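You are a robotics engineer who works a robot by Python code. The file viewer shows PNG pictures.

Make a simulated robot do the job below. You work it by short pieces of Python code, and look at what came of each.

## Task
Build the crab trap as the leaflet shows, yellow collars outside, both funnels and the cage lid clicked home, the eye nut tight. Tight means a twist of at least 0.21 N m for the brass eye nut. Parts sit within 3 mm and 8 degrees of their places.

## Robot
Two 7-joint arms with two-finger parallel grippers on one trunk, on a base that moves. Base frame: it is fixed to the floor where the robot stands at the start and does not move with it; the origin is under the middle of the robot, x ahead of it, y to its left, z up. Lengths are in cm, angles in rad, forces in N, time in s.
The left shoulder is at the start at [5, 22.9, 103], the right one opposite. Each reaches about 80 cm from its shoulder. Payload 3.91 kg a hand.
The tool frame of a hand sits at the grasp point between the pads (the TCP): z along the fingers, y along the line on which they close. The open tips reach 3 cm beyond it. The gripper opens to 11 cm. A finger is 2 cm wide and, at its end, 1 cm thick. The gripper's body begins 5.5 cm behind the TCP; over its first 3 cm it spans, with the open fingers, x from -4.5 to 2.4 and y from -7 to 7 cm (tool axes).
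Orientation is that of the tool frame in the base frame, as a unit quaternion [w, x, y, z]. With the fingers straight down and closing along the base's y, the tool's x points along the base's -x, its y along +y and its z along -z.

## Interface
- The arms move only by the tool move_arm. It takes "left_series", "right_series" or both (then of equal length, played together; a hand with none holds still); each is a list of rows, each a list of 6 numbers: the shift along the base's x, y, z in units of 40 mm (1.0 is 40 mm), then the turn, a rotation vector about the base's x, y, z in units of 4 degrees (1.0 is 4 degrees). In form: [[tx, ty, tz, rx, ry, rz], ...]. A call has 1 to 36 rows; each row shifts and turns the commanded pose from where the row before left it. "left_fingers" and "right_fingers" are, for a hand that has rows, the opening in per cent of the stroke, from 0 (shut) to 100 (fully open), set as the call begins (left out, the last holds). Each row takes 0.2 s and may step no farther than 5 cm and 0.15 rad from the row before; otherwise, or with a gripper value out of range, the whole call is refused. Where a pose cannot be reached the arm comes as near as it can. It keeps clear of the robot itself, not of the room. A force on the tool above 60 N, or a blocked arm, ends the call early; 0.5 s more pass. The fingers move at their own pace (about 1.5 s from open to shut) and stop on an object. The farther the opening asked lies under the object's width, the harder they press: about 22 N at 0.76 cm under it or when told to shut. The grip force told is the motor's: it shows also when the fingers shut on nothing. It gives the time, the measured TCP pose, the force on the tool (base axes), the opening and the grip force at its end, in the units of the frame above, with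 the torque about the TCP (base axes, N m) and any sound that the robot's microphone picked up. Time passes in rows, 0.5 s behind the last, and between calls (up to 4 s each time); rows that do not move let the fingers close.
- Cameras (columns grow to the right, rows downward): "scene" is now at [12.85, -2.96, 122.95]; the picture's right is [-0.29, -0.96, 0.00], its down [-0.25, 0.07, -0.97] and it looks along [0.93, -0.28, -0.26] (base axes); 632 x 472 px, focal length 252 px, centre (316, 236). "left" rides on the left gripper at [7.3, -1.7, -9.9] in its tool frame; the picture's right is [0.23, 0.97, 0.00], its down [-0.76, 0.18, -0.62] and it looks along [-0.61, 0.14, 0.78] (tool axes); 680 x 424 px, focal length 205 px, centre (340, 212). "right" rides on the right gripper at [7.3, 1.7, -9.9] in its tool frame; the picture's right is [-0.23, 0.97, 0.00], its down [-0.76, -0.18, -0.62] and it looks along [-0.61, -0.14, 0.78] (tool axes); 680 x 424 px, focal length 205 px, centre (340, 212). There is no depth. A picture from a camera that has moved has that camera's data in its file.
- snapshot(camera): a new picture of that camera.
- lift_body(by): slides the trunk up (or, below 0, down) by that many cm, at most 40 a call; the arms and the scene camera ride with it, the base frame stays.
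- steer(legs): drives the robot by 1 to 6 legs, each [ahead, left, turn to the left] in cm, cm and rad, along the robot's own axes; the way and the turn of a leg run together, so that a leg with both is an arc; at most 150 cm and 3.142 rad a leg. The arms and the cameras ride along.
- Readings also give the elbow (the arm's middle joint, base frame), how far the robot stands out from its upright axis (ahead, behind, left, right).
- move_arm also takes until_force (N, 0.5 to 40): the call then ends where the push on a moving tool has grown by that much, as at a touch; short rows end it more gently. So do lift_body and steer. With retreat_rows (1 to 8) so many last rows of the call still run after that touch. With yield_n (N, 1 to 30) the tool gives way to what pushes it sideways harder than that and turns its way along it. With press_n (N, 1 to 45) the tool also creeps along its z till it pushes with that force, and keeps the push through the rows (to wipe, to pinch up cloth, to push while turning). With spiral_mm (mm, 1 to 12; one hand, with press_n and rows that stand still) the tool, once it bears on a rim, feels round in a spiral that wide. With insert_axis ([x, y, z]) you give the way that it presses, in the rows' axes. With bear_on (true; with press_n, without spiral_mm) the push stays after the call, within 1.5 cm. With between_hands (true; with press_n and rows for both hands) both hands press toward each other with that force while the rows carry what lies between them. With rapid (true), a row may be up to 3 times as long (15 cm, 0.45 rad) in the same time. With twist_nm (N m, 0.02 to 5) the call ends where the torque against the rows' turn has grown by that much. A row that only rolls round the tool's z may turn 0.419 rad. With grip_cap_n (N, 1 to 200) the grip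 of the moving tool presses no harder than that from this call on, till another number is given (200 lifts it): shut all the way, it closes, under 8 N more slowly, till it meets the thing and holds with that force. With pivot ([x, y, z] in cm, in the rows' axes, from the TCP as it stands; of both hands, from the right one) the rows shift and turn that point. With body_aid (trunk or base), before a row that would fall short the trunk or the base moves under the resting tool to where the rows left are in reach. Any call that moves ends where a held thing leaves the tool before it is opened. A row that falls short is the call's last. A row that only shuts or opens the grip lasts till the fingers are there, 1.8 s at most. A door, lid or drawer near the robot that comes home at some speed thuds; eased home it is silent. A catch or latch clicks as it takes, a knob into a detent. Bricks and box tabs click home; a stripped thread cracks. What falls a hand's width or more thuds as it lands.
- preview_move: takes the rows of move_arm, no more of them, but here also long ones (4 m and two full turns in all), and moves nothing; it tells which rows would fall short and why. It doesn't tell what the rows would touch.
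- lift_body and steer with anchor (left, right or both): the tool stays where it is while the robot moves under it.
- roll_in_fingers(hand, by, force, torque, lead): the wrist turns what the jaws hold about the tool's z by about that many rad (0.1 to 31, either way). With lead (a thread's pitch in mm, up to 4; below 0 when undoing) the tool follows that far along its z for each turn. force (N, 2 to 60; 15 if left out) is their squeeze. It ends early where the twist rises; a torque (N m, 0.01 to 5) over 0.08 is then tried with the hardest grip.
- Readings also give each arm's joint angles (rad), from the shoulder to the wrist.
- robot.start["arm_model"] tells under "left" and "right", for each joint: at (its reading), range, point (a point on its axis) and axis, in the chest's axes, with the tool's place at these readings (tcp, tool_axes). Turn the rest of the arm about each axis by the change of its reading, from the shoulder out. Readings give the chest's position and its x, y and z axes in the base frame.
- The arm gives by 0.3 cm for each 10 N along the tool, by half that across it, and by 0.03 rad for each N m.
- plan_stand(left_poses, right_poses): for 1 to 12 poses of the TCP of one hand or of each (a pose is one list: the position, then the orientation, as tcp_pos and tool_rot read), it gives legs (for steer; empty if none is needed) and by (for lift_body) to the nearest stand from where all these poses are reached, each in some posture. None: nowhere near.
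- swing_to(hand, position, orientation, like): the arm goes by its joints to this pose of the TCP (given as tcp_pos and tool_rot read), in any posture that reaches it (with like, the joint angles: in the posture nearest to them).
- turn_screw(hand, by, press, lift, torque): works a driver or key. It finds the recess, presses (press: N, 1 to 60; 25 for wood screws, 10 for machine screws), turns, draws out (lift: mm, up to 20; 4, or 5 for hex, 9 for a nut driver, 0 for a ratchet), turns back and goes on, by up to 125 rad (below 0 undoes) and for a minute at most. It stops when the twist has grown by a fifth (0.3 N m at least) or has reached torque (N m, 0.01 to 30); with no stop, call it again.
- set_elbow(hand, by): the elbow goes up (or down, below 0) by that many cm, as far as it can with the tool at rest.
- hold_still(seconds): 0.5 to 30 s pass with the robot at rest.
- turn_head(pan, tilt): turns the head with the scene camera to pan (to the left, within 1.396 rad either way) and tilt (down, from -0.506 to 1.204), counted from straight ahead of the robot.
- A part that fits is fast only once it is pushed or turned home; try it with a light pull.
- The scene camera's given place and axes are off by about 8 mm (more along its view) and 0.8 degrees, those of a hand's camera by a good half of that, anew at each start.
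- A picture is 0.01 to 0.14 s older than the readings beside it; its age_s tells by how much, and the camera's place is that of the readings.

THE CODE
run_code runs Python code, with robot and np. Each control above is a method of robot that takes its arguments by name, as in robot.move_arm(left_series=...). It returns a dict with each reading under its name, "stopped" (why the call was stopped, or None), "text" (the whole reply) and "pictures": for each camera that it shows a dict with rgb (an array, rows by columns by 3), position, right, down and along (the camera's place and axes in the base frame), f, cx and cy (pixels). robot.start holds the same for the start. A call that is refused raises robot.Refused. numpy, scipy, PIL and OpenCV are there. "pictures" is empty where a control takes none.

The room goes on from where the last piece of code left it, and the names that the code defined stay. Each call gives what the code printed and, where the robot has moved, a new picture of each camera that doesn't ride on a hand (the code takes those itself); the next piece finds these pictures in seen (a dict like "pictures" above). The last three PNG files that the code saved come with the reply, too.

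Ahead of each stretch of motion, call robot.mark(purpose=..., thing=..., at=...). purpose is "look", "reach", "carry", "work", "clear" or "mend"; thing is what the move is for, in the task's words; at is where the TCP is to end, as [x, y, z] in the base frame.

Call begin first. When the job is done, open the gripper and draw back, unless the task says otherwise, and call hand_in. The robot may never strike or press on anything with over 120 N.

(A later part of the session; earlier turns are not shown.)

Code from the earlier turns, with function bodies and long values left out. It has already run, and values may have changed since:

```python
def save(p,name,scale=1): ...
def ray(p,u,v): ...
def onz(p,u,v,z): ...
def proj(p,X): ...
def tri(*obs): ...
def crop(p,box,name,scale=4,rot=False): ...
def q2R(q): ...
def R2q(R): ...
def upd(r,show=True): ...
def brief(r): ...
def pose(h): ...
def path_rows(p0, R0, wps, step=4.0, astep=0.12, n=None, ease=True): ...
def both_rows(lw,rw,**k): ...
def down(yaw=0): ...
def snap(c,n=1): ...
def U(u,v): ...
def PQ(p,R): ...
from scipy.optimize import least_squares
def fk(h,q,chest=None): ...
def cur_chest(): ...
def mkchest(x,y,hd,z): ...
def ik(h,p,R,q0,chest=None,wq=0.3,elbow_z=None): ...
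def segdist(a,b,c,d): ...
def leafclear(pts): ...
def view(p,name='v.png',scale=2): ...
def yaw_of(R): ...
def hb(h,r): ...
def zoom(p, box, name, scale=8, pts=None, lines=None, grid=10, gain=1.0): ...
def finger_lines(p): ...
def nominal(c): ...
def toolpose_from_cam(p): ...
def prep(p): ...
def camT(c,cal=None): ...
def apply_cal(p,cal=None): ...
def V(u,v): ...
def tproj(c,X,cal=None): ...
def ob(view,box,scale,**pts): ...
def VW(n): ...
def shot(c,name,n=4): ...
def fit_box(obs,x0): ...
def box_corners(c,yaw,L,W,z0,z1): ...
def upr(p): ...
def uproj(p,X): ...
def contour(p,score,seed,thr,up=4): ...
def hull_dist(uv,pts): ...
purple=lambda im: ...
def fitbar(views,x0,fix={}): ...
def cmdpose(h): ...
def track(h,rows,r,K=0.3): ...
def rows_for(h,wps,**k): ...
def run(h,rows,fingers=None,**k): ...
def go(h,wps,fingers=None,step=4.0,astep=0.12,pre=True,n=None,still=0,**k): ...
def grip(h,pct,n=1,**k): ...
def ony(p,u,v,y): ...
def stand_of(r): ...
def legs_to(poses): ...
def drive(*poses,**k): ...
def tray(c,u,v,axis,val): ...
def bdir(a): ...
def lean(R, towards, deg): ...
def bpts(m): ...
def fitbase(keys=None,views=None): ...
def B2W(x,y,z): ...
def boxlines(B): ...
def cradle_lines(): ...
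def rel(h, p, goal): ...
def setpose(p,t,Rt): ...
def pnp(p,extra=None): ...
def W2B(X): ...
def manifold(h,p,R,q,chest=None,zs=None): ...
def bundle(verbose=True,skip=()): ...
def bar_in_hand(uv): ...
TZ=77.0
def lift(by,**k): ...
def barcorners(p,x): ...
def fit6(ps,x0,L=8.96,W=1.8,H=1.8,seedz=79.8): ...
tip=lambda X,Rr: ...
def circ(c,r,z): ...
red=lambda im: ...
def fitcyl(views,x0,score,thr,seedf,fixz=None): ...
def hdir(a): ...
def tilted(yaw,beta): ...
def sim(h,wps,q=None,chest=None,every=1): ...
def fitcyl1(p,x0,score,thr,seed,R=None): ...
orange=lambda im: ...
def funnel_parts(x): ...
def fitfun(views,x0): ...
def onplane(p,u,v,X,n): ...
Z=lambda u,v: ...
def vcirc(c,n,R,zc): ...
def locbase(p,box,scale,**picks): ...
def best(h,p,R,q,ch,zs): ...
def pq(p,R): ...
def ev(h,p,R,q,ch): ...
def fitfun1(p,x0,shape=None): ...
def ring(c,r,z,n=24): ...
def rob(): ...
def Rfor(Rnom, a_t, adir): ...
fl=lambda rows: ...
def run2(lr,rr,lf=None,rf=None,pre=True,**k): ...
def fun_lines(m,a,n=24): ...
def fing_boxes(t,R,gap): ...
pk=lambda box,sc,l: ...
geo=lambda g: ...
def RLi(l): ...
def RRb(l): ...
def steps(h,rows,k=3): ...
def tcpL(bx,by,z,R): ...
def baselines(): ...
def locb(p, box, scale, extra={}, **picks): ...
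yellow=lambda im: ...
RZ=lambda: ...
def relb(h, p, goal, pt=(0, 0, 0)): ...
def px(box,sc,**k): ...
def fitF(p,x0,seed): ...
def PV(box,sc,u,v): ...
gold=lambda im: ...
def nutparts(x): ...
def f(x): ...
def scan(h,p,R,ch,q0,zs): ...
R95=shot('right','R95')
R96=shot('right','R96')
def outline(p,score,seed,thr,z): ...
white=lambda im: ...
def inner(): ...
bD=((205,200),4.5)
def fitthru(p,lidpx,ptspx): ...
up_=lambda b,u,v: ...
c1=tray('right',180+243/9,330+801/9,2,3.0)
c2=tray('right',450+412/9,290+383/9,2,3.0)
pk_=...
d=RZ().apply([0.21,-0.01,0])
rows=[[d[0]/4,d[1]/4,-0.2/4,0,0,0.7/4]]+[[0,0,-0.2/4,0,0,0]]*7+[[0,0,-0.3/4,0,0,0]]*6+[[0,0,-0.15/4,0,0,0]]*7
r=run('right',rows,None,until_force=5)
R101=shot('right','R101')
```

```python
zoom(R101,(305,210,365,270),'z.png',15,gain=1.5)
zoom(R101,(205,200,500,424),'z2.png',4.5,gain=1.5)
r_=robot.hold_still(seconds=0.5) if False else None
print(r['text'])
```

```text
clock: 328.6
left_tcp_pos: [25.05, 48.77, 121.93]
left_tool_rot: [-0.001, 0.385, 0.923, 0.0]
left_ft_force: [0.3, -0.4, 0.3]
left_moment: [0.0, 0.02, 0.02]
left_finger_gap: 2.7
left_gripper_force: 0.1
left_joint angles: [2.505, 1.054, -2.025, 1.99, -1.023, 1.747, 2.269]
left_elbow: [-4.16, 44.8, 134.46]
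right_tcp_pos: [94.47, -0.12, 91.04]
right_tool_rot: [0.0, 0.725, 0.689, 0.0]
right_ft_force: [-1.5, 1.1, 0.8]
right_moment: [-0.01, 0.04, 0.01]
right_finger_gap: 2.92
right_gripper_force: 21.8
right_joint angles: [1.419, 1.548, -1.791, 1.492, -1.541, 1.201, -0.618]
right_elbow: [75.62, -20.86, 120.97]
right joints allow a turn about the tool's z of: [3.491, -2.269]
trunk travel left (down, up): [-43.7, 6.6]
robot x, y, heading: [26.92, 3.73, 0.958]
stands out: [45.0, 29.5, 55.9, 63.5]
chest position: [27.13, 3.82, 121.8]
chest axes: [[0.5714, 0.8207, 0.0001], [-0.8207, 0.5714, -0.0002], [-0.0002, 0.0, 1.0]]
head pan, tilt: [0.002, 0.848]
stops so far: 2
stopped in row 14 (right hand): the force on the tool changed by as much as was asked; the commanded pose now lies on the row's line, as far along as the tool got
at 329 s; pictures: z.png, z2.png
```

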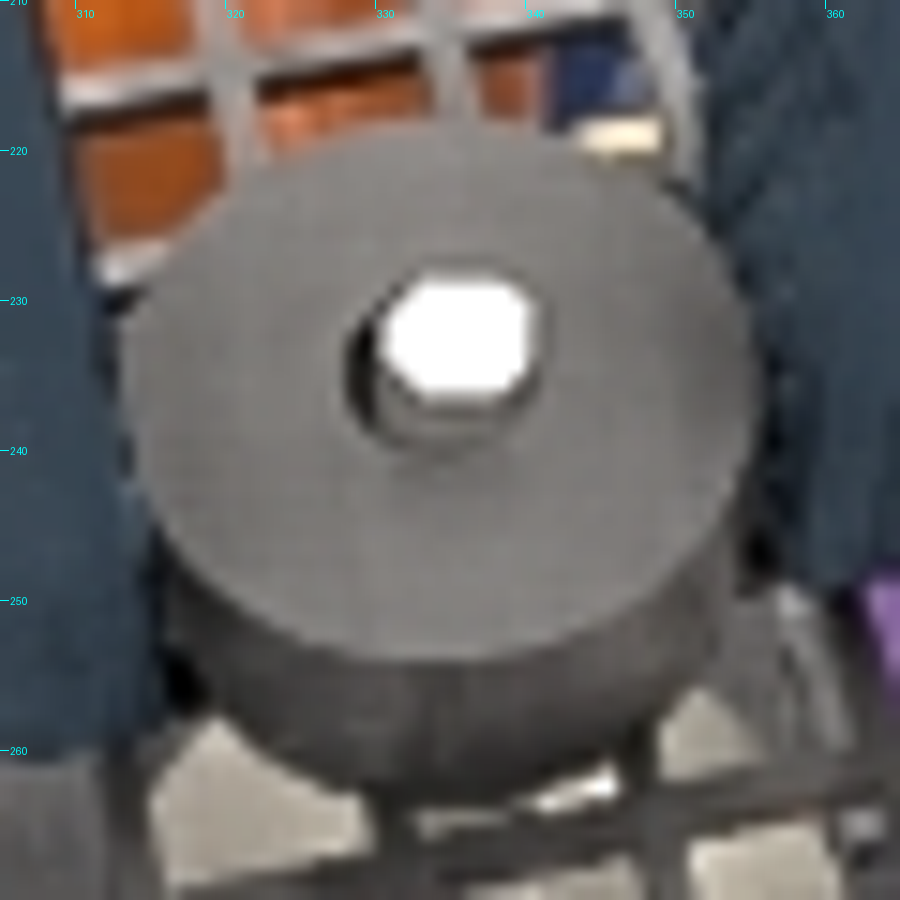

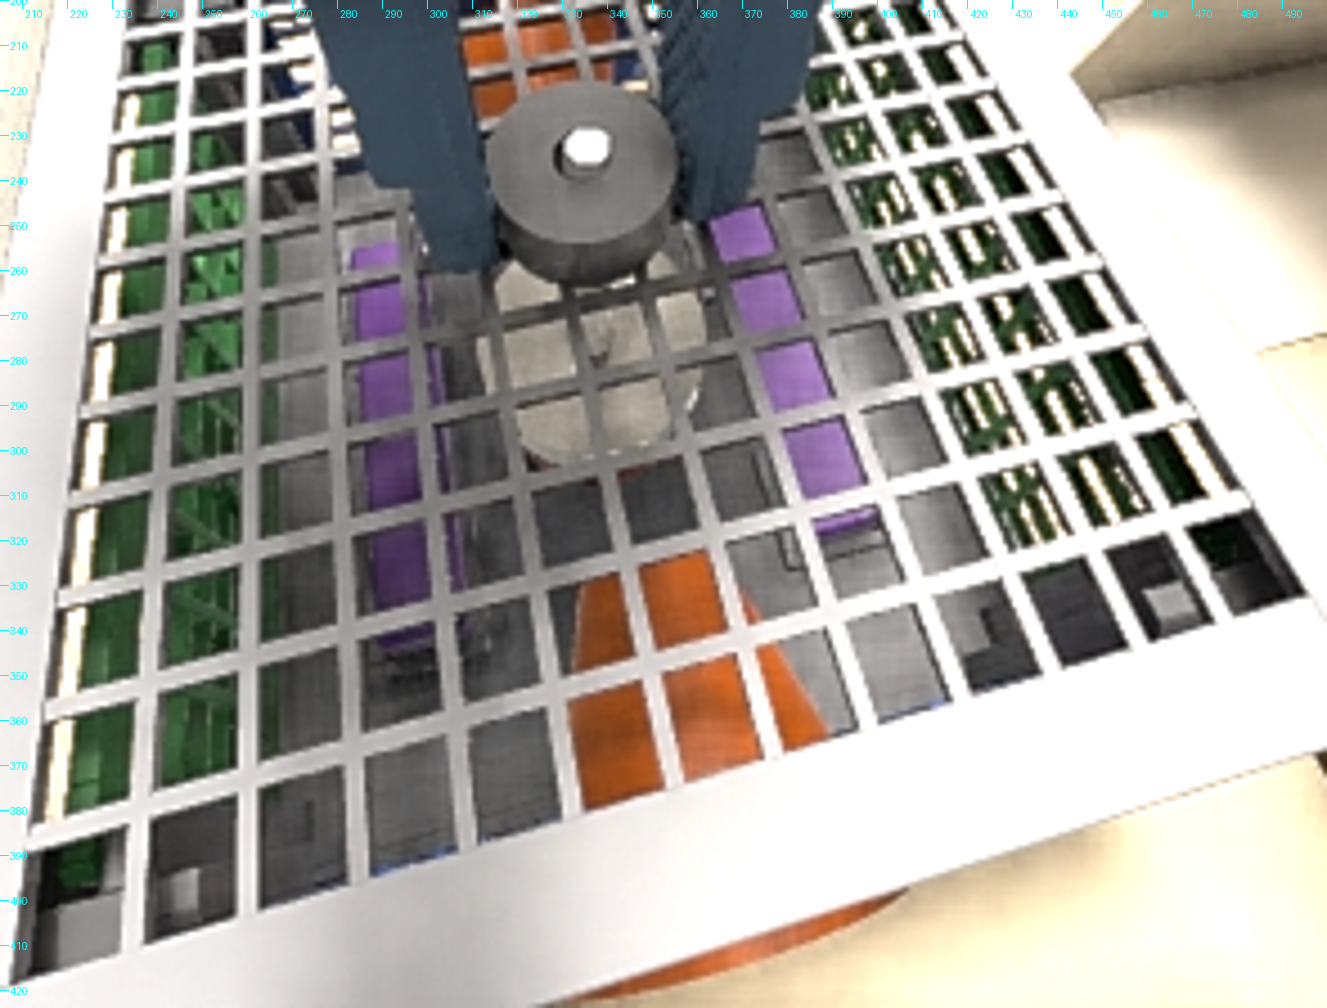

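```python
zt_=R101['tcp'][2]-86.47
a_=tray('right',*up_(bD,200,868),2,zt_);b_=tray('right',*up_(bD,1141,590),2,zt_);print(a_,b_)
ang=np.degrees(np.arctan2((a_-b_)[0],(a_-b_)[1]));ang_r=np.degrees(np.arctan2((c1-c2)[0],(c1-c2)[1]));print('posts',ang,'roof',ang_r)
dyaw=float(np.clip(ang-ang_r,-0.8,0.8));print('turn',dyaw)
d=RZ().apply([-0.12,0.05,0])
robot.mark(purpose="carry",thing="grey mesh roof",at=[float(v) for v in B2W(0.2,0,89.87)])
rows=[[d[0]/4,d[1]/4,-0.05/4,0,0,dyaw/4]]+[[0,0,-0.15/4,0,0,0]]*11
r=run('right',rows,None,until_force=9)
R102=shot('right','R102'); view(R102,'r102.png')
```

```text
[7.23 6.42 4.52] [ 7.27 -6.45  4.52]
posts -0.17545490469526712 roof -0.40209531660904213
turn 0.22664041191377501
t 331.6 stop:stopped in row 12 (right hand): the force on the tool changed by as much as was asked; the commanded pose now lies on the row's line, as far along as the tool got right [94.39  0.01 89.93] yaw -92.6 z-axis [0.0, 0.0, -1.0] F [-1.0, -1.1, 0.5] M [-0.03, -0.05, -0.04] gap 2.92 gf 22.3
   q [1.393, 1.536, -1.799, 1.482, -1.539, 1.164, -0.623] elbow [75.96, -20.46, 120.83] chest [27.13, 3.82, 121.8] leaf clear 14.3
   >> right joints allow a turn about the tool's z of: [3.491, -2.269]
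   >> stops so far: 2
   >> stopped in row 12 (right hand): the force on the tool changed by as much as was asked; the commanded pose now lies on the row's line, as far along as the tool got
at 332 s; pictures: scene, r102.png
```

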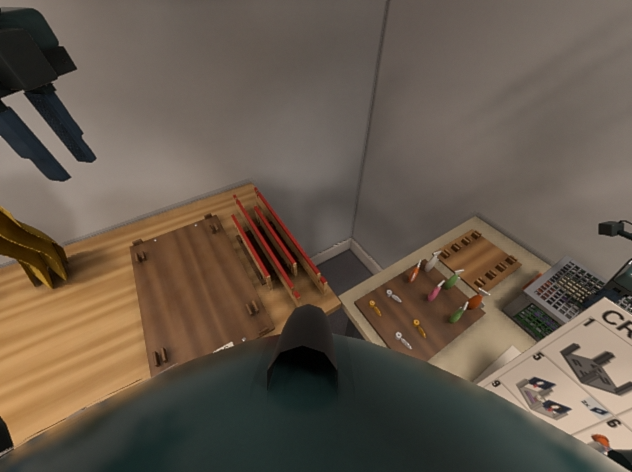

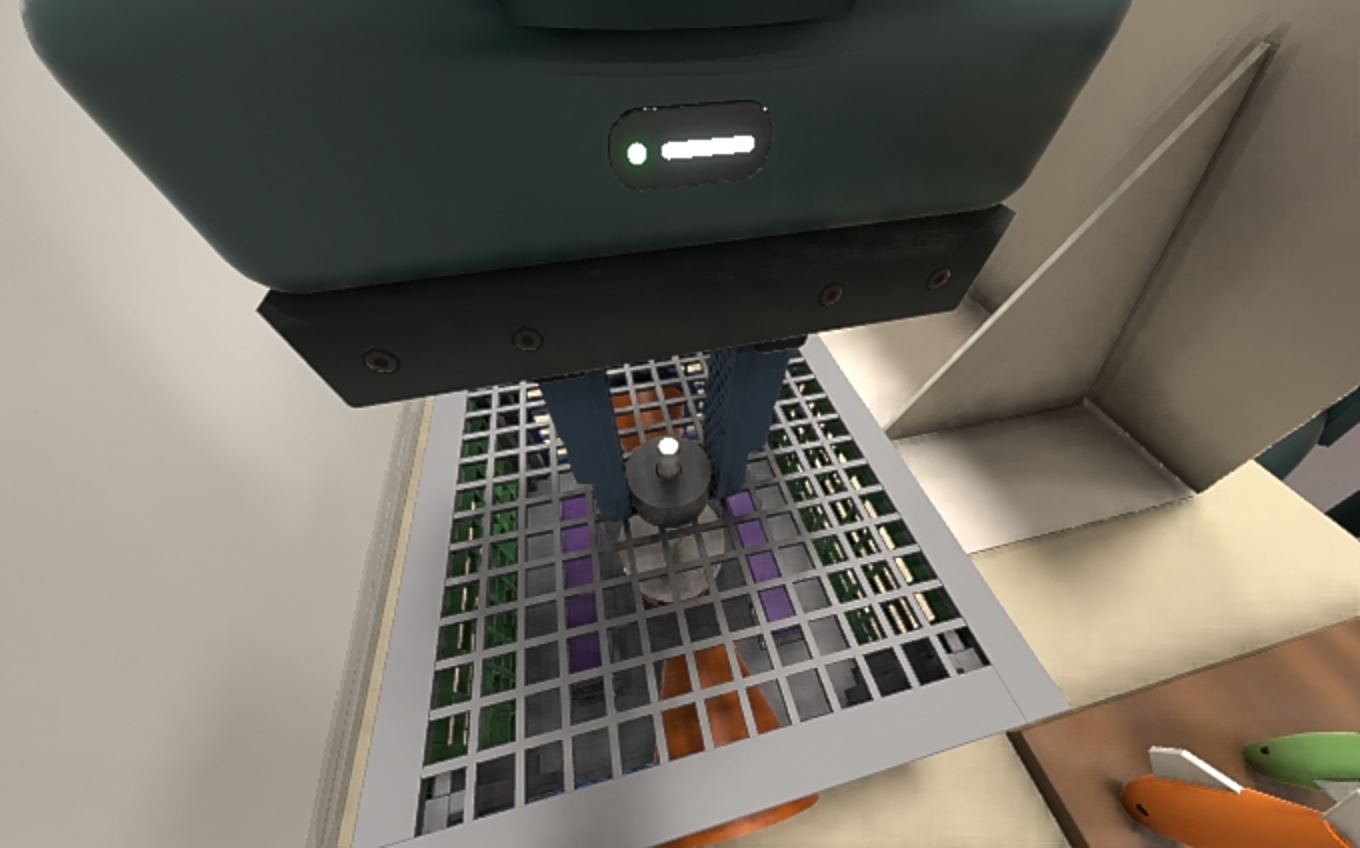

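```python
rt_=tray('right',668/2,446/2,0,0.1);print('rod top in tool',rt_)
robot.mark(purpose="clear",thing="grey mesh roof",at=[87,0,100])
r=run('right',[[0]*6]*2,42)
p0=cmdpose('right')[0]
r=go('right',[(p0+[0,0,4.5],None),([87,-1,100],None)],step=3)
R103=shot('right','R103');view(R103,'r103.png')
robot.mark(purpose="reach",thing="brass eye nut",at=[87,-27,100])
r=drive((26.9,-22,56))
R104=shot('right','R104');view(R104,'r104.png');print(pose('right')[0],yaw_of(pose('right')[1]))
```

```text
rod top in tool [ 0.1  -0.    0.34]
t 332.3 stop:None right [94.38  0.02 89.92] yaw -92.6 z-axis [0.0, 0.0, -1.0] F [-0.4, 0.2, 3.4] M [0.01, 0.02, 0.01] gap 4.65 gf 0.1
   q [1.391, 1.534, -1.799, 1.482, -1.538, 1.164, -0.623] elbow [75.92, -20.66, 120.56] chest [27.12, 3.82, 121.81] leaf clear 14.3
   >> right joints allow a turn about the tool's z of: [3.491, -2.269]
   >> stops so far: 2
t 334.1 stop:None right [87.19 -1.11 99.95] yaw -92.7 z-axis [0.001, 0.001, -1.0] F [0.4, 0.3, 0.7] M [-0.01, -0.01, -0.01] gap 4.65 gf 0.0
   q [1.491, 1.785, -1.595, 1.908, -1.59, 1.466, -0.44] elbow [71.35, -26.65, 122.08] chest [27.14, 3.81, 121.81] leaf clear 14.3
   >> right joints allow a turn about the tool's z of: [3.316, -2.443]
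   >> stops so far: 2
t 336.5 stopped: None
  left [24.31, 23.2, 121.94] [-0.002, 0.376, 0.927, -0.001] F [-0.2, 0.2, -0.2] M [-0.01, -0.05, 0.03] gap 2.7 gf 0.0
  right [87.18, -25.43, 99.99] [0.0, 0.715, 0.699, 0.001] F [0.2, 0.4, -0.1] M [0.0, -0.02, -0.03] gap 4.65 gf 0.1
  >> stops so far: 2
  robot [27.54, -21.8, 0.983] deg 56.3 chest [27.22, -21.72, 121.64] elbows [-5.0, 18.6, 134.65] [72.25, -51.08, 121.98] out [41.7, 29.5, 55.9, 58.5]
[ 87.18 -25.43  99.99] -91.29665325922373
at 336 s; pictures: scene, r103.png, r104.png
```

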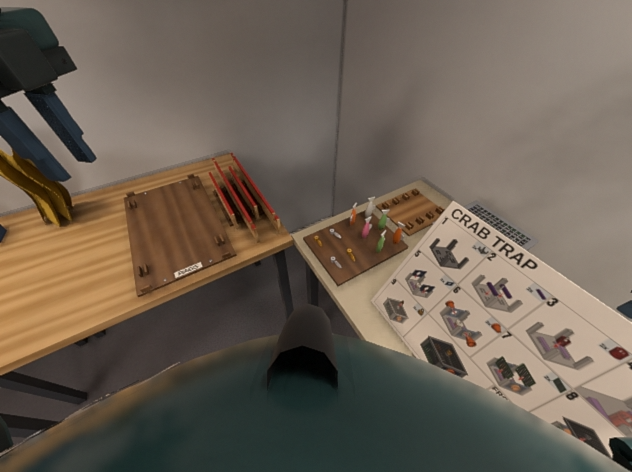

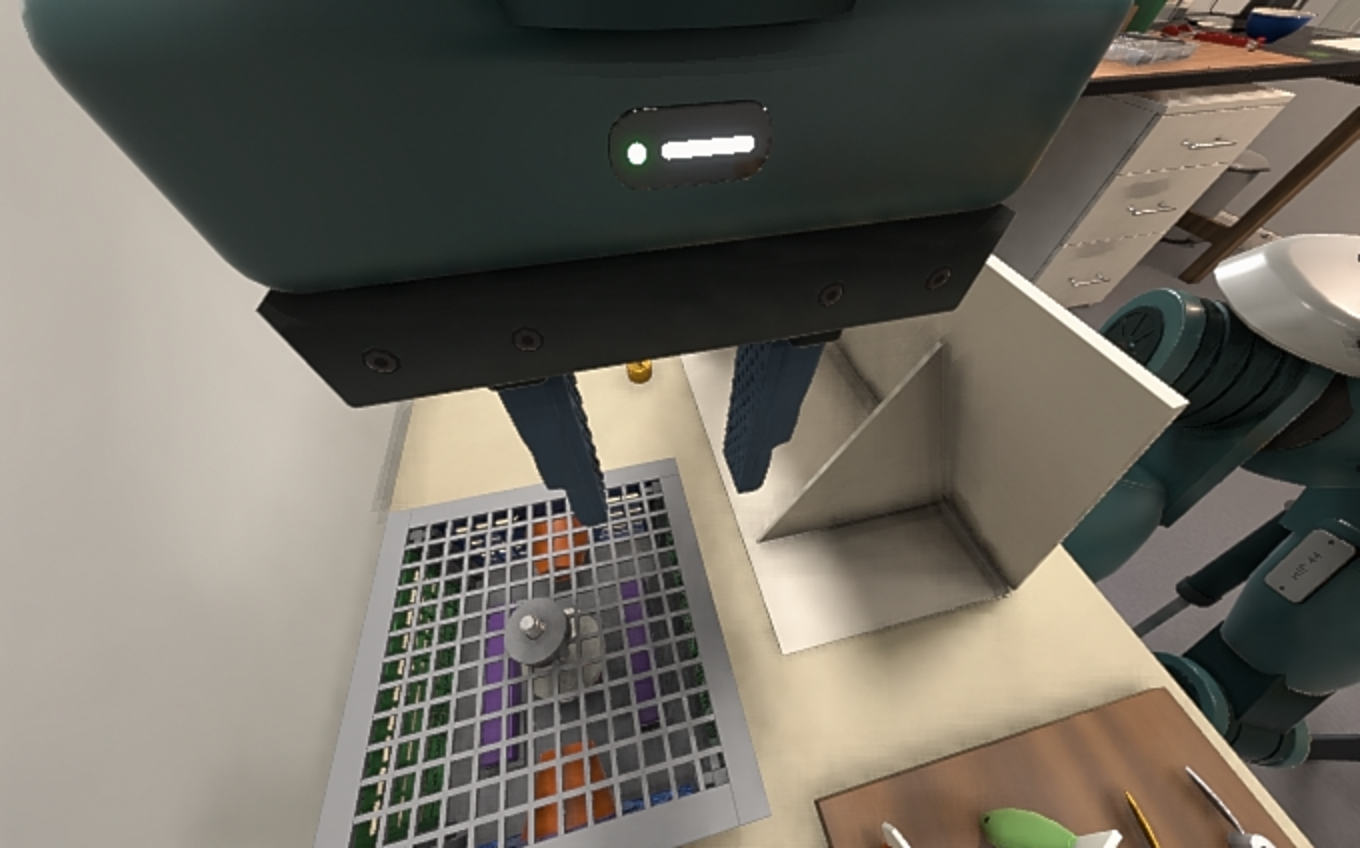

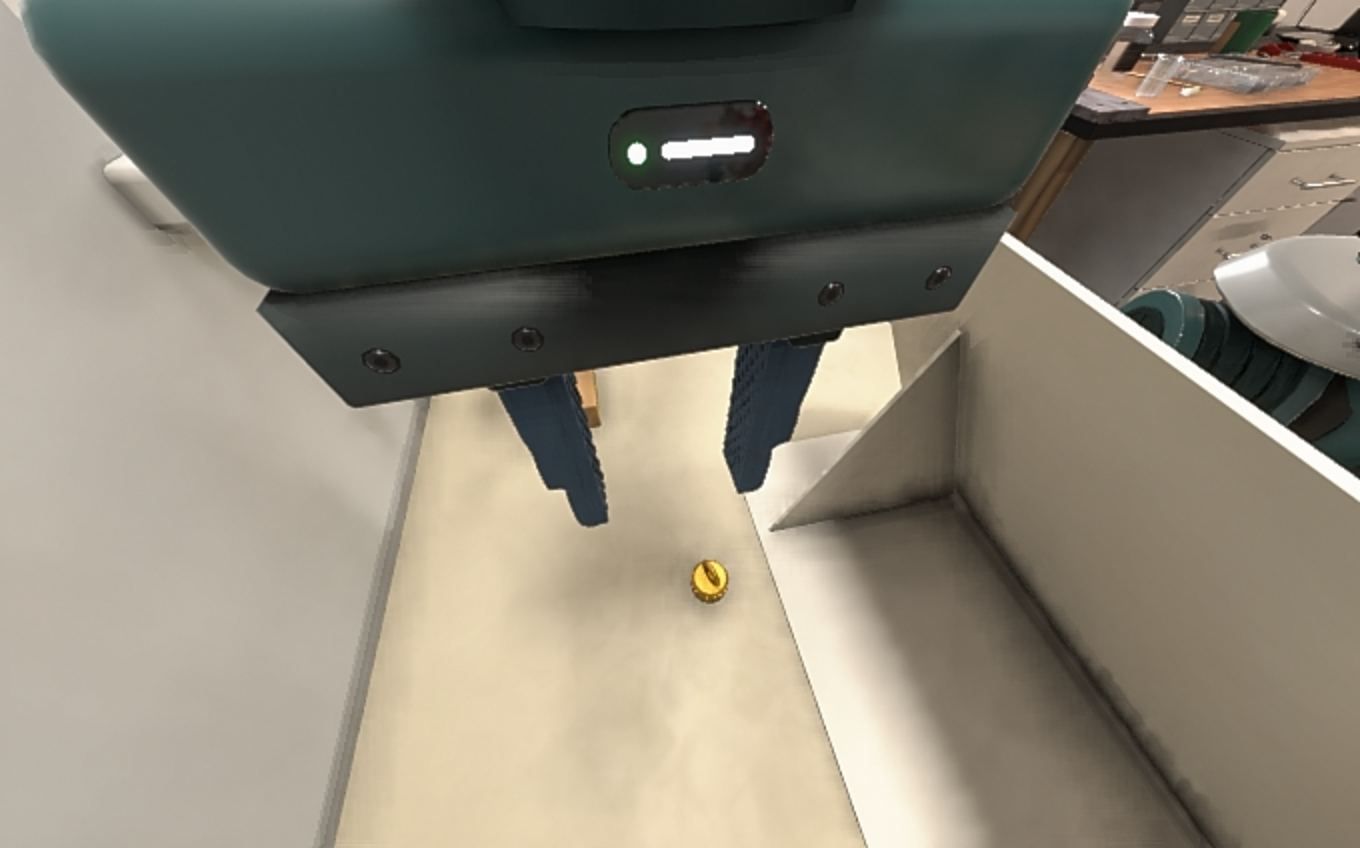

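```python
nutc=np.array([84.05,-27.04,TZ])
print(onz(R104,*U(709,579),79.0))
Rn=down(-91)
q=sim('right',[((85,-27,93),Rn),((84.05,-27,87),Rn),((84.05,-27,80.3),Rn)])
manifold('right',np.array([84.05,-27,87]),Rn,q,zs=[120,124,128,132])
manifold('right',np.array([84.05,-27,80.3]),Rn,q,zs=[116,120,124,128])
```

```text
[ 84.13 -26.96  79.  ]
  sim [ 85 -27  93] err 0.00 0.0 [ 1.41  1.81 -1.76  1.96 -1.67  1.23 -0.41] elbow [ 71.42 -51.81 122.18] wrist [ 85. -27. 112.] clear 10.3
  sim [ 84.05 -27.    87.  ] err 0.00 0.0 [ 1.33  1.73 -1.89  1.91 -1.74  1.03 -0.35] elbow [ 72.98 -50.07 121.79] wrist [ 84.05 -27.   106.  ] clear 8.8
  sim [ 84.05 -27.    80.3 ] err 0.00 0.0 [ 1.22  1.58 -2.01  1.77 -1.76  0.8  -0.31] elbow [ 75.42 -46.63 120.38] wrist [ 84.05 -27.    99.3 ] clear 7.0
  ez 120 err 0.00 ok [ 1.68  1.77 -2.19  1.91 -1.78  1.1  -0.37] elbow [ 72.25 -50.85 120.  ] clear 8.5
  ez 124 err 0.00 ok [ 0.75  1.73 -1.39  1.91 -1.68  0.93 -0.34] elbow [ 73.85 -48.82 124.  ] clear 9.0
  ez 128 err 0.00 ok [-0.06  1.82 -0.73  1.91 -1.56  0.75 -0.32] elbow [ 75.33 -45.55 128.  ] clear 9.0
  ez 132 err 0.00 ok [-0.46  2.02 -0.53  1.91 -1.37  0.51 -0.37] elbow [ 76.62 -40.14 132.  ] clear 9.0
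  ez 116 err 0.00 LIM [ 2.38  1.77 -2.99  1.77 -1.88  1.   -0.37] elbow [ 72.88 -49.37 116.  ] clear 5.5
  ez 120 err 0.00 LIM [ 1.87  1.6  -2.64  1.77 -1.77  0.82 -0.31] elbow [ 75.21 -46.93 120.  ] clear 6.9
  ez 124 err 0.00 ok [-0.8   1.76 -0.15  1.77 -1.64  0.61 -0.27] elbow [ 77.38 -42.79 124.  ] clear 7.7
  ez 128 err 0.00 ok [-0.99  2.07 -0.25  1.77 -1.3   0.28 -0.34] elbow [ 79.16 -34.51 128.  ] clear 8.2
at 336 s; pictures: none, as the robot has not moved
```

```python
robot.mark(purpose="reach",thing="brass eye nut",at=[84.1,-27,80.3])
r=go('right',[((85,-26.8,93),Rn),((84.1,-27,85.5),Rn)],step=3)
R105=shot('right','R105');zoom(R105,(300,225,375,300),'z.png',12)
q=sim('right',[((84.05,-27,80.3),Rn)])
```

```text
t 338.8 stop:None right [ 84.24 -27.04  85.49] yaw -91.0 z-axis [0.0, 0.0, -1.0] F [0.1, 0.7, 0.4] M [-0.02, -0.01, 0.0] gap 4.65 gf 0.1
   q [1.246, 1.693, -1.869, 1.874, -1.738, 0.97, -0.344] elbow [73.56, -49.27, 121.74] chest [27.21, -21.77, 121.64] leaf clear 8.4
   >> right joints allow a turn about the tool's z of: [3.316, -2.618]
   >> stops so far: 2
  sim [ 84.05 -27.    80.3 ] err 0.00 0.0 [ 1.17  1.58 -1.95  1.77 -1.76  0.8  -0.3 ] elbow [ 75.44 -46.63 120.38] wrist [ 84.05 -27.    99.3 ] clear 7.0
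at 339 s; pictures: scene, z.png
```

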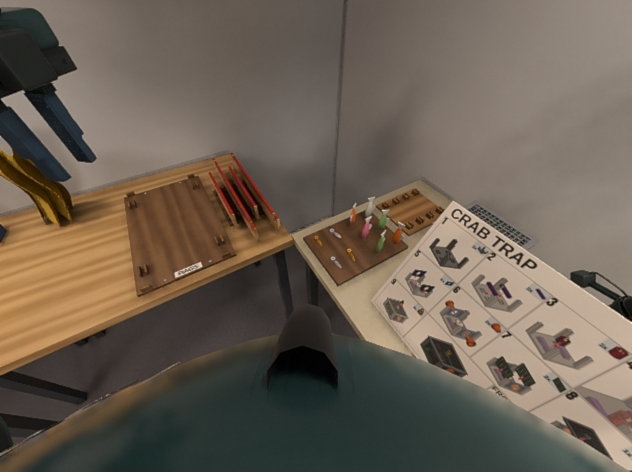

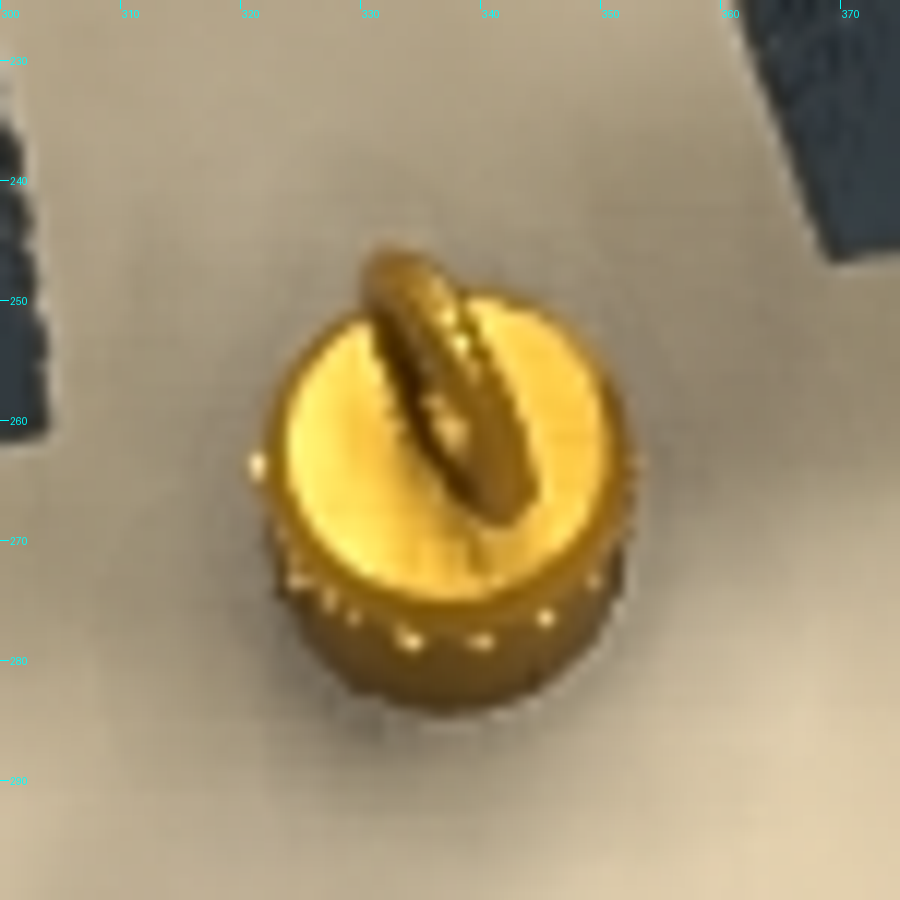

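```python
bN=((300,225),12);bM=((405,165),16)
top1=np.array([up_(bN,u,v) for u,v in[(285,450),(300,385),(345,330),(480,295),(560,335),(603,400),(610,470),(575,550),(520,585),(455,599),(380,585),(315,530)]])
bot1=np.array([up_(bN,u,v) for u,v in[(300,640),(360,692),(450,712),(540,682),(600,615)]])
top2=np.array([up_(bM,u,v) for u,v in[(262,380),(275,315),(290,430),(345,470),(450,503),(530,480),(565,440)]])
bot2=np.array([up_(bM,u,v) for u,v in[(162,520),(180,585),(250,645),(370,676),(470,650),(520,605)]])
def f(x):
    c=x[:2];c2=x[:2]+x[5:7]
    return np.r_[hull_dist(uproj(R105,ring(c,x[2],TZ+x[3],60)[:-1]),top1),hull_dist(uproj(R105,ring(c,x[4],TZ,60)[:-1]),bot1),
      hull_dist(uproj(R96,ring(c2,x[2]+0.05,TZ+x[3],60)[:-1]),top2),hull_dist(uproj(R96,ring(c2,x[4],TZ,60)[:-1]),bot2),x[5:7]*2,(x[4]-x[2]-0.2)*5]
s=least_squares(f,[84.1,-27,1.2,2,1.4,0,0]);print(s.x,s.fun.round(1));NUT=s.x
```

```text
[ 83.89 -27.06   1.2    1.89   1.38   0.14  -0.02] [ 0.1  0.   0.   0.3  0.1  0.1  0.3  0.7  0.3  0.2  0.1 -0.2  0.4  0.1
 -0.2 -0.5 -0.6 -0.4 -0.8 -0.1 -0.   0.2 -0.5 -1.   0.   0.4  0.3  0.1
 -0.2  0.6  0.3 -0.  -0.1]
at 339 s; pictures: none, as the robot has not moved
```

```python
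gp=np.r_[NUT[:2],80.35]
robot.mark(purpose="reach",thing="brass eye nut",at=[float(v) for v in gp])
g=rel('right',R105,gp)
r=go('right',[(g+[0,0,2.5],None),(g,None)],fingers=36,step=1.2,until_force=4)
R106=shot('right','R106');t=R106['tcp']
zoom(R106,(300,195,375,270),'z.png',12,lines=[ring(t,1.2,TZ+1.89),ring(t,1.38,TZ)])
```

```text
t 341.3 stop:None right [ 83.97 -27.12  80.27] yaw -91.0 z-axis [-0.001, -0.001, -1.0] F [-0.4, -0.2, 0.4] M [0.01, 0.03, 0.02] gap 3.93 gf 0.0
   q [1.155, 1.58, -1.943, 1.772, -1.763, 0.803, -0.304] elbow [75.36, -46.47, 120.56] chest [27.22, -21.77, 121.64] leaf clear 7.0
   >> right joints allow a turn about the tool's z of: [3.316, -2.618]
   >> stops so far: 2
at 341 s; pictures: scene, z.png
```

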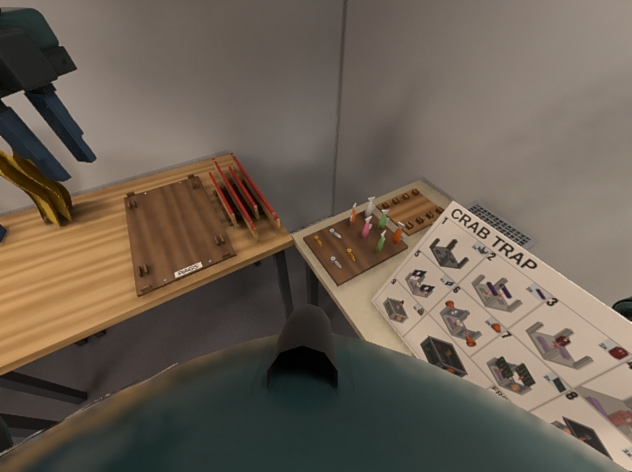

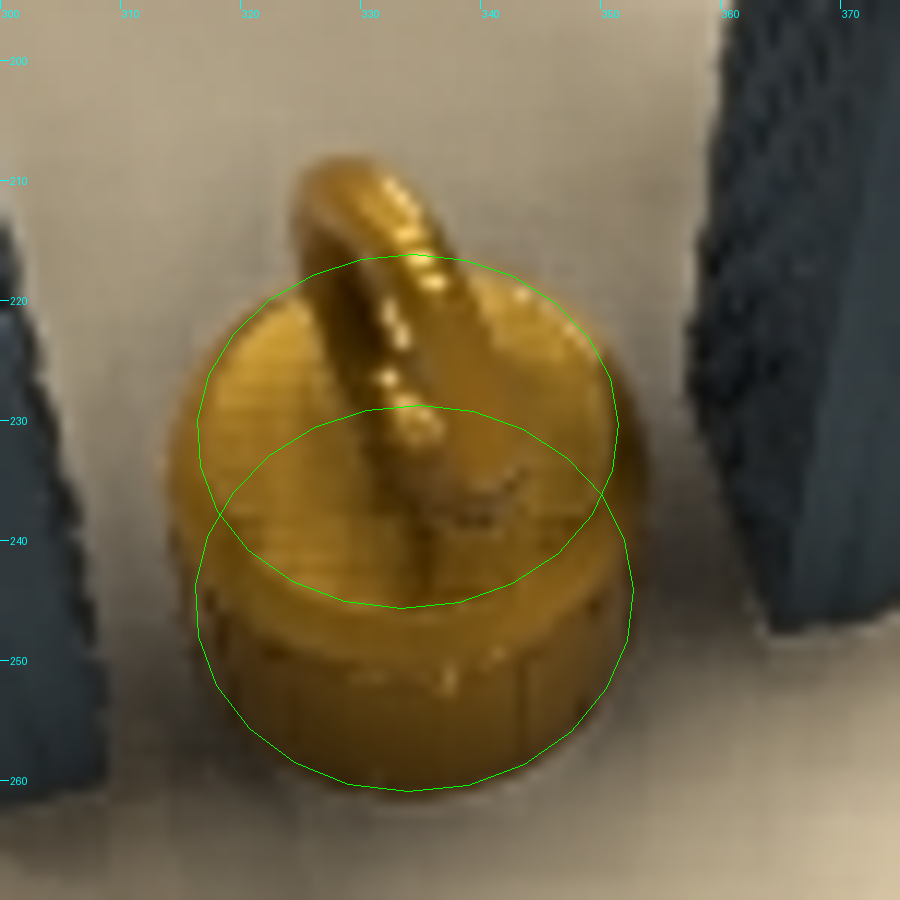

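```python
r=grip('right',0)
R107=shot('right','R107');nb_=R107['tcp'][2]-TZ;print('nut bottom in tool',nb_)
rod=np.array([94.45,0.05,89.56])
p0=cmdpose('right')[0]
wps=[(p0+[0,0,3],None),(p0+[2.5,1,13],None),([92,-14,98],down(-30)),(rod+[0,-1.5,7],down(45)),(rod+[0,0,4.6],down(50))]
rows=rows_for('right',wps,astep=0.14);print(len(rows))
q=sim('right',steps('right',rows,3))
t=robot.preview_move(right_series=fl(rows))['text'];print(t)
if 2.5<r['right_finger_gap']<3.0 and 'every row' in t:
    robot.mark(purpose="carry",thing="brass eye nut",at=[float(v) for v in rod+[0,0,3.3]])
    r=run('right',rows)
    R108=shot('right','R108');view(R108,'r108.png');zoom(R108,(295,195,380,300),'z.png',10,gain=1.3)
```

```text
t 342.1 stop:None right [ 83.96 -27.13  80.27] yaw -91.0 z-axis [0.001, -0.001, -1.0] F [-1.0, 0.1, 0.2] M [-0.02, 0.0, 0.04] gap 2.72 gf 21.3
   q [1.155, 1.58, -1.943, 1.772, -1.763, 0.803, -0.302] elbow [75.36, -46.47, 120.56] chest [27.21, -21.77, 121.64] leaf clear 6.9
   >> right joints allow a turn about the tool's z of: [3.316, -2.618]
   >> stops so far: 2
nut bottom in tool 3.209863378715241
23
  sim [ 85.4 -26.6  89. ] err 0.00 0.0 [ 1.26  1.73 -1.76  1.89 -1.69  1.09 -0.39] elbow [ 73.05 -50.02 122.22] wrist [ 85.37 -26.57 108.  ] clear 10.3
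  sim [ 87.8 -23.2  94.4] err 0.00 0.0 [ 1.36  1.68 -1.64  1.84 -1.63  1.29 -0.66] elbow [ 74.13 -48.63 121.79] wrist [ 87.77 -23.18 113.4 ] clear 13.2
  sim [ 89.9 -18.6  96.2] err 0.00 0.0 [ 1.4   1.53 -1.6   1.71 -1.61  1.38 -1.05] elbow [ 76.47 -44.87 121.05] wrist [ 89.87 -18.6  115.2 ] clear 15.5
  sim [ 92.  -14.   97.9] err 0.00 0.0 [ 1.45  1.38 -1.57  1.56 -1.59  1.45 -1.46] elbow [ 78.35 -40.55 120.66] wrist [ 91.97 -14.02 116.9 ] clear 17.0
  sim [ 92.8 -10.   97.5] err 0.00 0.0 [ 1.45  1.25 -1.57  1.44 -1.59  1.45 -1.86] elbow [ 79.41 -36.69 120.21] wrist [ 92.78 -10.02 116.5 ] clear 16.6
  sim [93.5 -6.1 97. ] err 0.00 0.0 [ 1.45  1.12 -1.57  1.3  -1.59  1.45 -2.27] elbow [ 79.96 -32.71 119.76] wrist [ 93.49  -6.13 116.  ] clear 16.3
  sim [94.3 -2.2 96.6] err 0.00 0.0 [ 1.45  0.98 -1.57  1.13 -1.59  1.45 -2.71] elbow [ 79.96 -28.39 119.33] wrist [ 94.3   -2.23 115.6 ] clear 15.9
  sim [94.5  0.  94.1] err 0.00 0.0 [ 1.41  0.89 -1.58  1.01 -1.59  1.4  -2.91] elbow [ 79.55 -25.61 118.19] wrist [ 94.51  -0.03 113.1 ] clear 14.8
every row is in reach
t 347.2 stop:None right [94.48  0.04 94.07] yaw 49.5 z-axis [-0.002, -0.001, -1.0] F [-0.2, -0.2, -0.4] M [0.0, -0.01, 0.0] gap 2.72 gf 22.6
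   q [1.435, 0.88, -1.639, 1.007, -1.552, 1.379, -2.897] elbow [79.27, -25.36, 118.76] chest [27.22, -21.76, 121.67] leaf clear 15.2
   >> right joints allow a turn about the tool's z of: [5.76, 0.0]
   >> stops so far: 2
at 347 s; pictures: scene, r108.png, z.png
```

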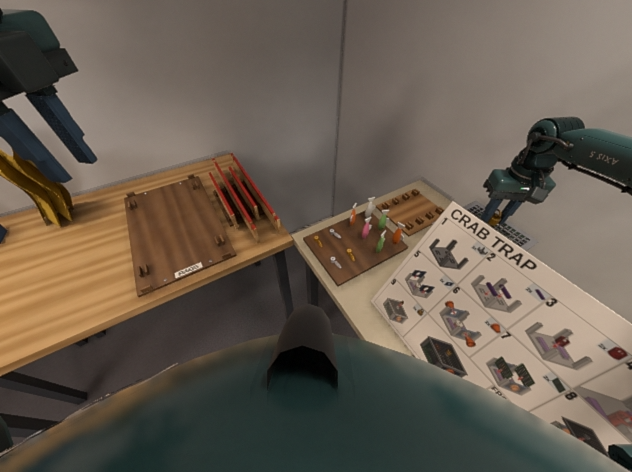

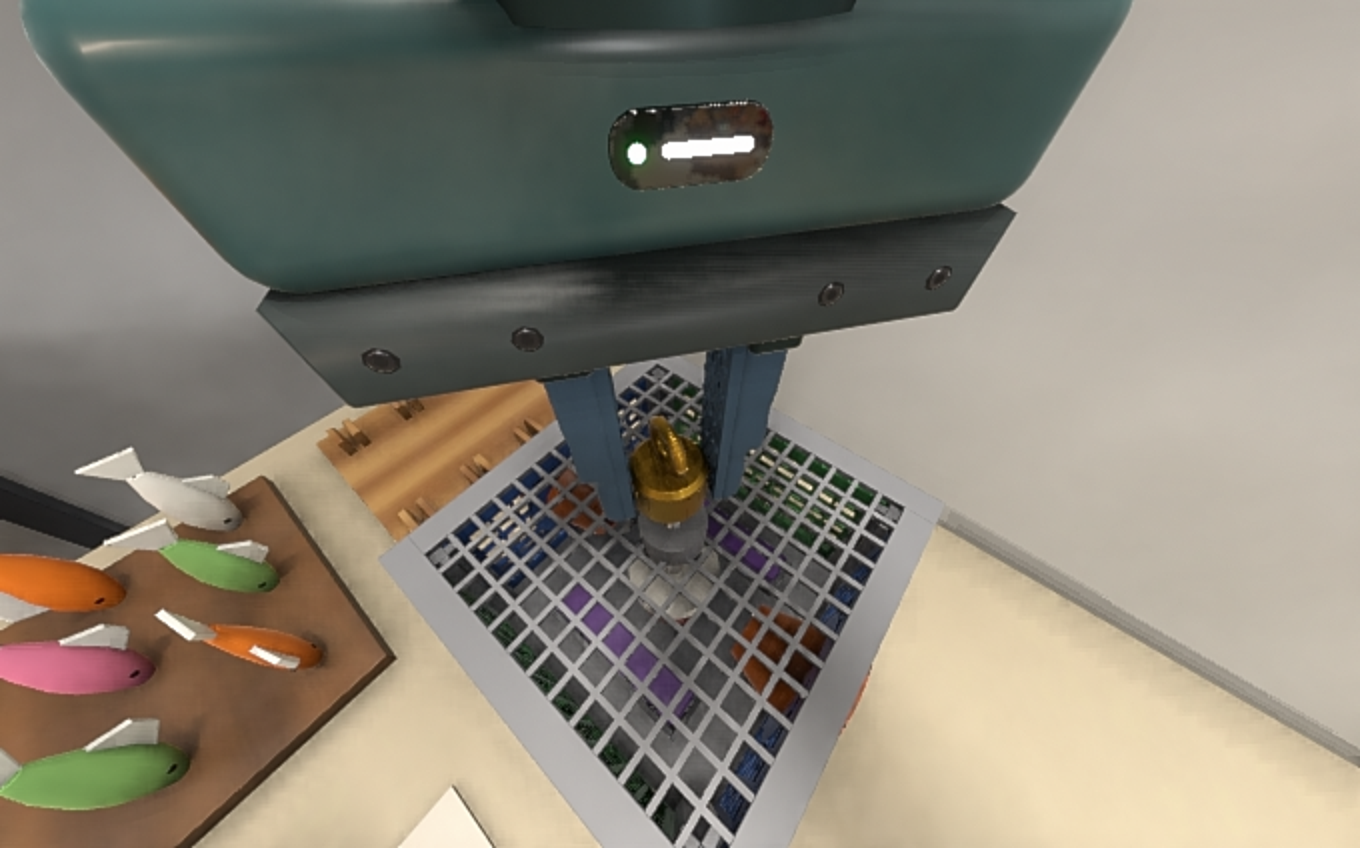

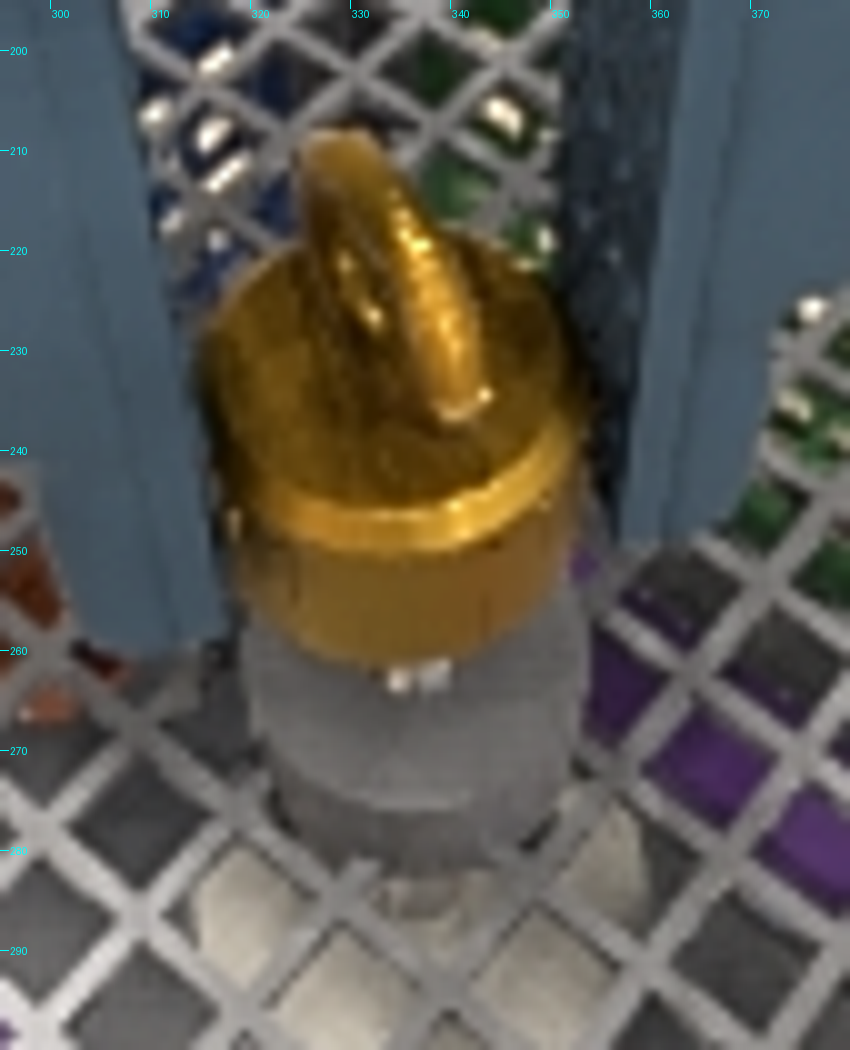

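```python
bQ=((295,195),10)
rim=np.array([up_(bQ,u,v) for u,v in[(243,650),(255,715),(310,780),(410,807),(510,783),(570,720),(588,650)]])
def f(x): return np.r_[hull_dist(uproj(R108,ring(x[:2],1.5,x[2],60)[:-1]),rim),(x[2]-88.2)/0.15]
s=least_squares(f,[94.45,0,88.2]);print('boss',s.x,s.fun.round(1))
zoom(R108,(180,255,240,300),'z.png',14);zoom(R108,(430,230,490,275),'z1.png',14)
a_=onz(R108,*U(379,559),86.9);b_=onz(R108,*U(945,503),86.9);print(a_,b_,(a_+b_)/2,np.linalg.norm(a_-b_)/2**.5)
a_=onz(R108,*U(424,553),86.9);b_=onz(R108,*U(904,507),86.9);print((a_+b_)/2,np.linalg.norm(a_-b_)/2**.5)
nbot=np.array([up_(bQ,u,v) for u,v in[(255,610),(310,650),(385,666),(470,650),(540,605),(570,555)]])
def g_(x): return hull_dist(tproj('right',ring(x,1.38,3.25,60)[:-1]),nbot)
s2=least_squares(g_,[0,0]);print('nut in tool',s2.x,s2.fun.round(1))
nut_t=np.r_[s2.x,3.25];print('nut bottom',R108['tcp']+R108['R'].apply(nut_t),R108['tcp'])
```

```text
boss [94.41  0.01 88.19] [-0.3  0.   0.2 -0.2  0.1 -0.  -0.2 -0.1]
[85.83  9.51 86.9 ] [103.07  -9.56  86.9 ] [94.45 -0.02 86.9 ] 18.17955962075137
[94.43  0.06 86.9 ] 15.433163730343384
nut in tool [0.04 0.  ] [ 0.   0.1 -0.1 -0.2  0.1  0.1]
nut bottom [94.3   0.05 90.74] [94.33  0.08 93.99]
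at 347 s; pictures: z.png, z1.png
```

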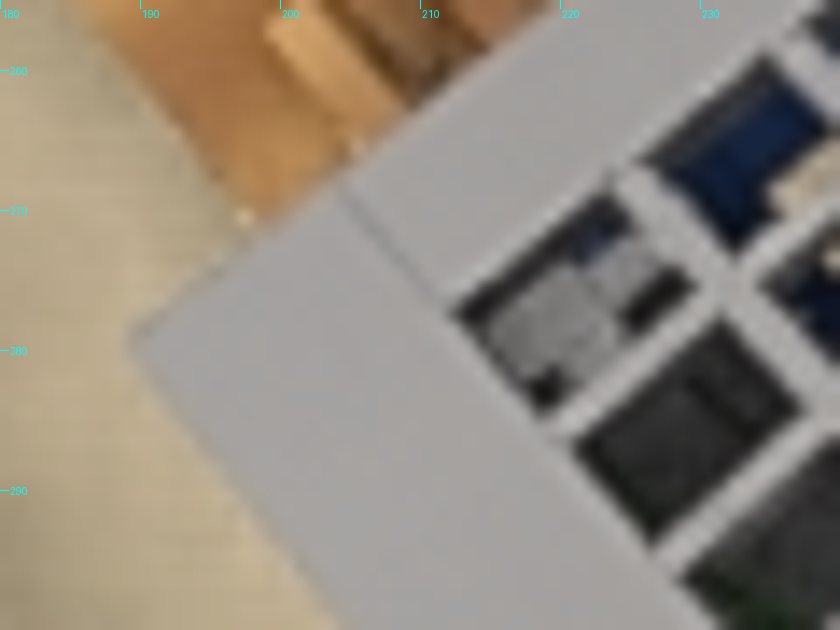

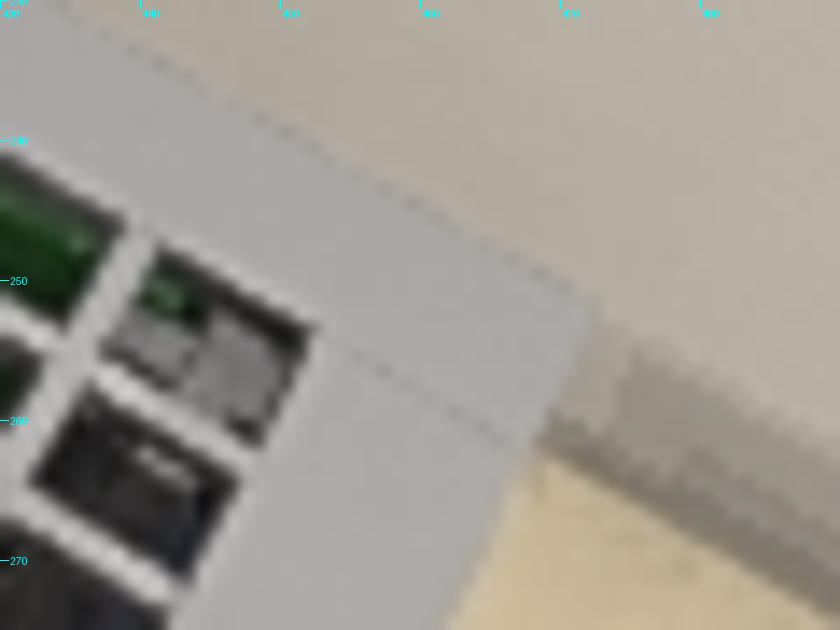

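```python
robot.mark(purpose="carry",thing="brass eye nut",at=[94.45,0.02,92.4])
rows=[[0.12/4,-0.03/4,-0.3/4,0,0,0]]+[[0,0,-0.3/4,0,0,0]]*2+[[0,0,-0.12/4,0,0,0]]*14
r=run('right',rows,None,until_force=3.5)
R109=shot('right','R109');zoom(R109,(295,195,380,300),'z.png',10,gain=1.3);print(R109['tcp'])
```

```text
t 350.9 stop:stopped in row 16 (right hand): the force on the tool changed by as much as was asked; the commanded pose now lies on the row's line, as far along as the tool got right [94.39 -0.01 91.86] yaw 50.1 z-axis [-0.004, -0.002, -1.0] F [-1.9, 1.1, 0.2] M [-0.05, 0.07, 0.03] gap 2.72 gf 21.9
   q [1.391, 0.859, -1.639, 0.967, -1.548, 1.339, -2.925] elbow [79.29, -24.91, 118.13] chest [27.19, -21.75, 121.67] leaf clear 14.2
   >> right joints allow a turn about the tool's z of: [5.934, 0.0]
   >> stops so far: 2
   >> stopped in row 16 (right hand): the force on the tool changed by as much as was asked; the commanded pose now lies on the row's line, as far along as the tool got
[94.3   0.06 91.84]
at 351 s; pictures: scene, z.png
```

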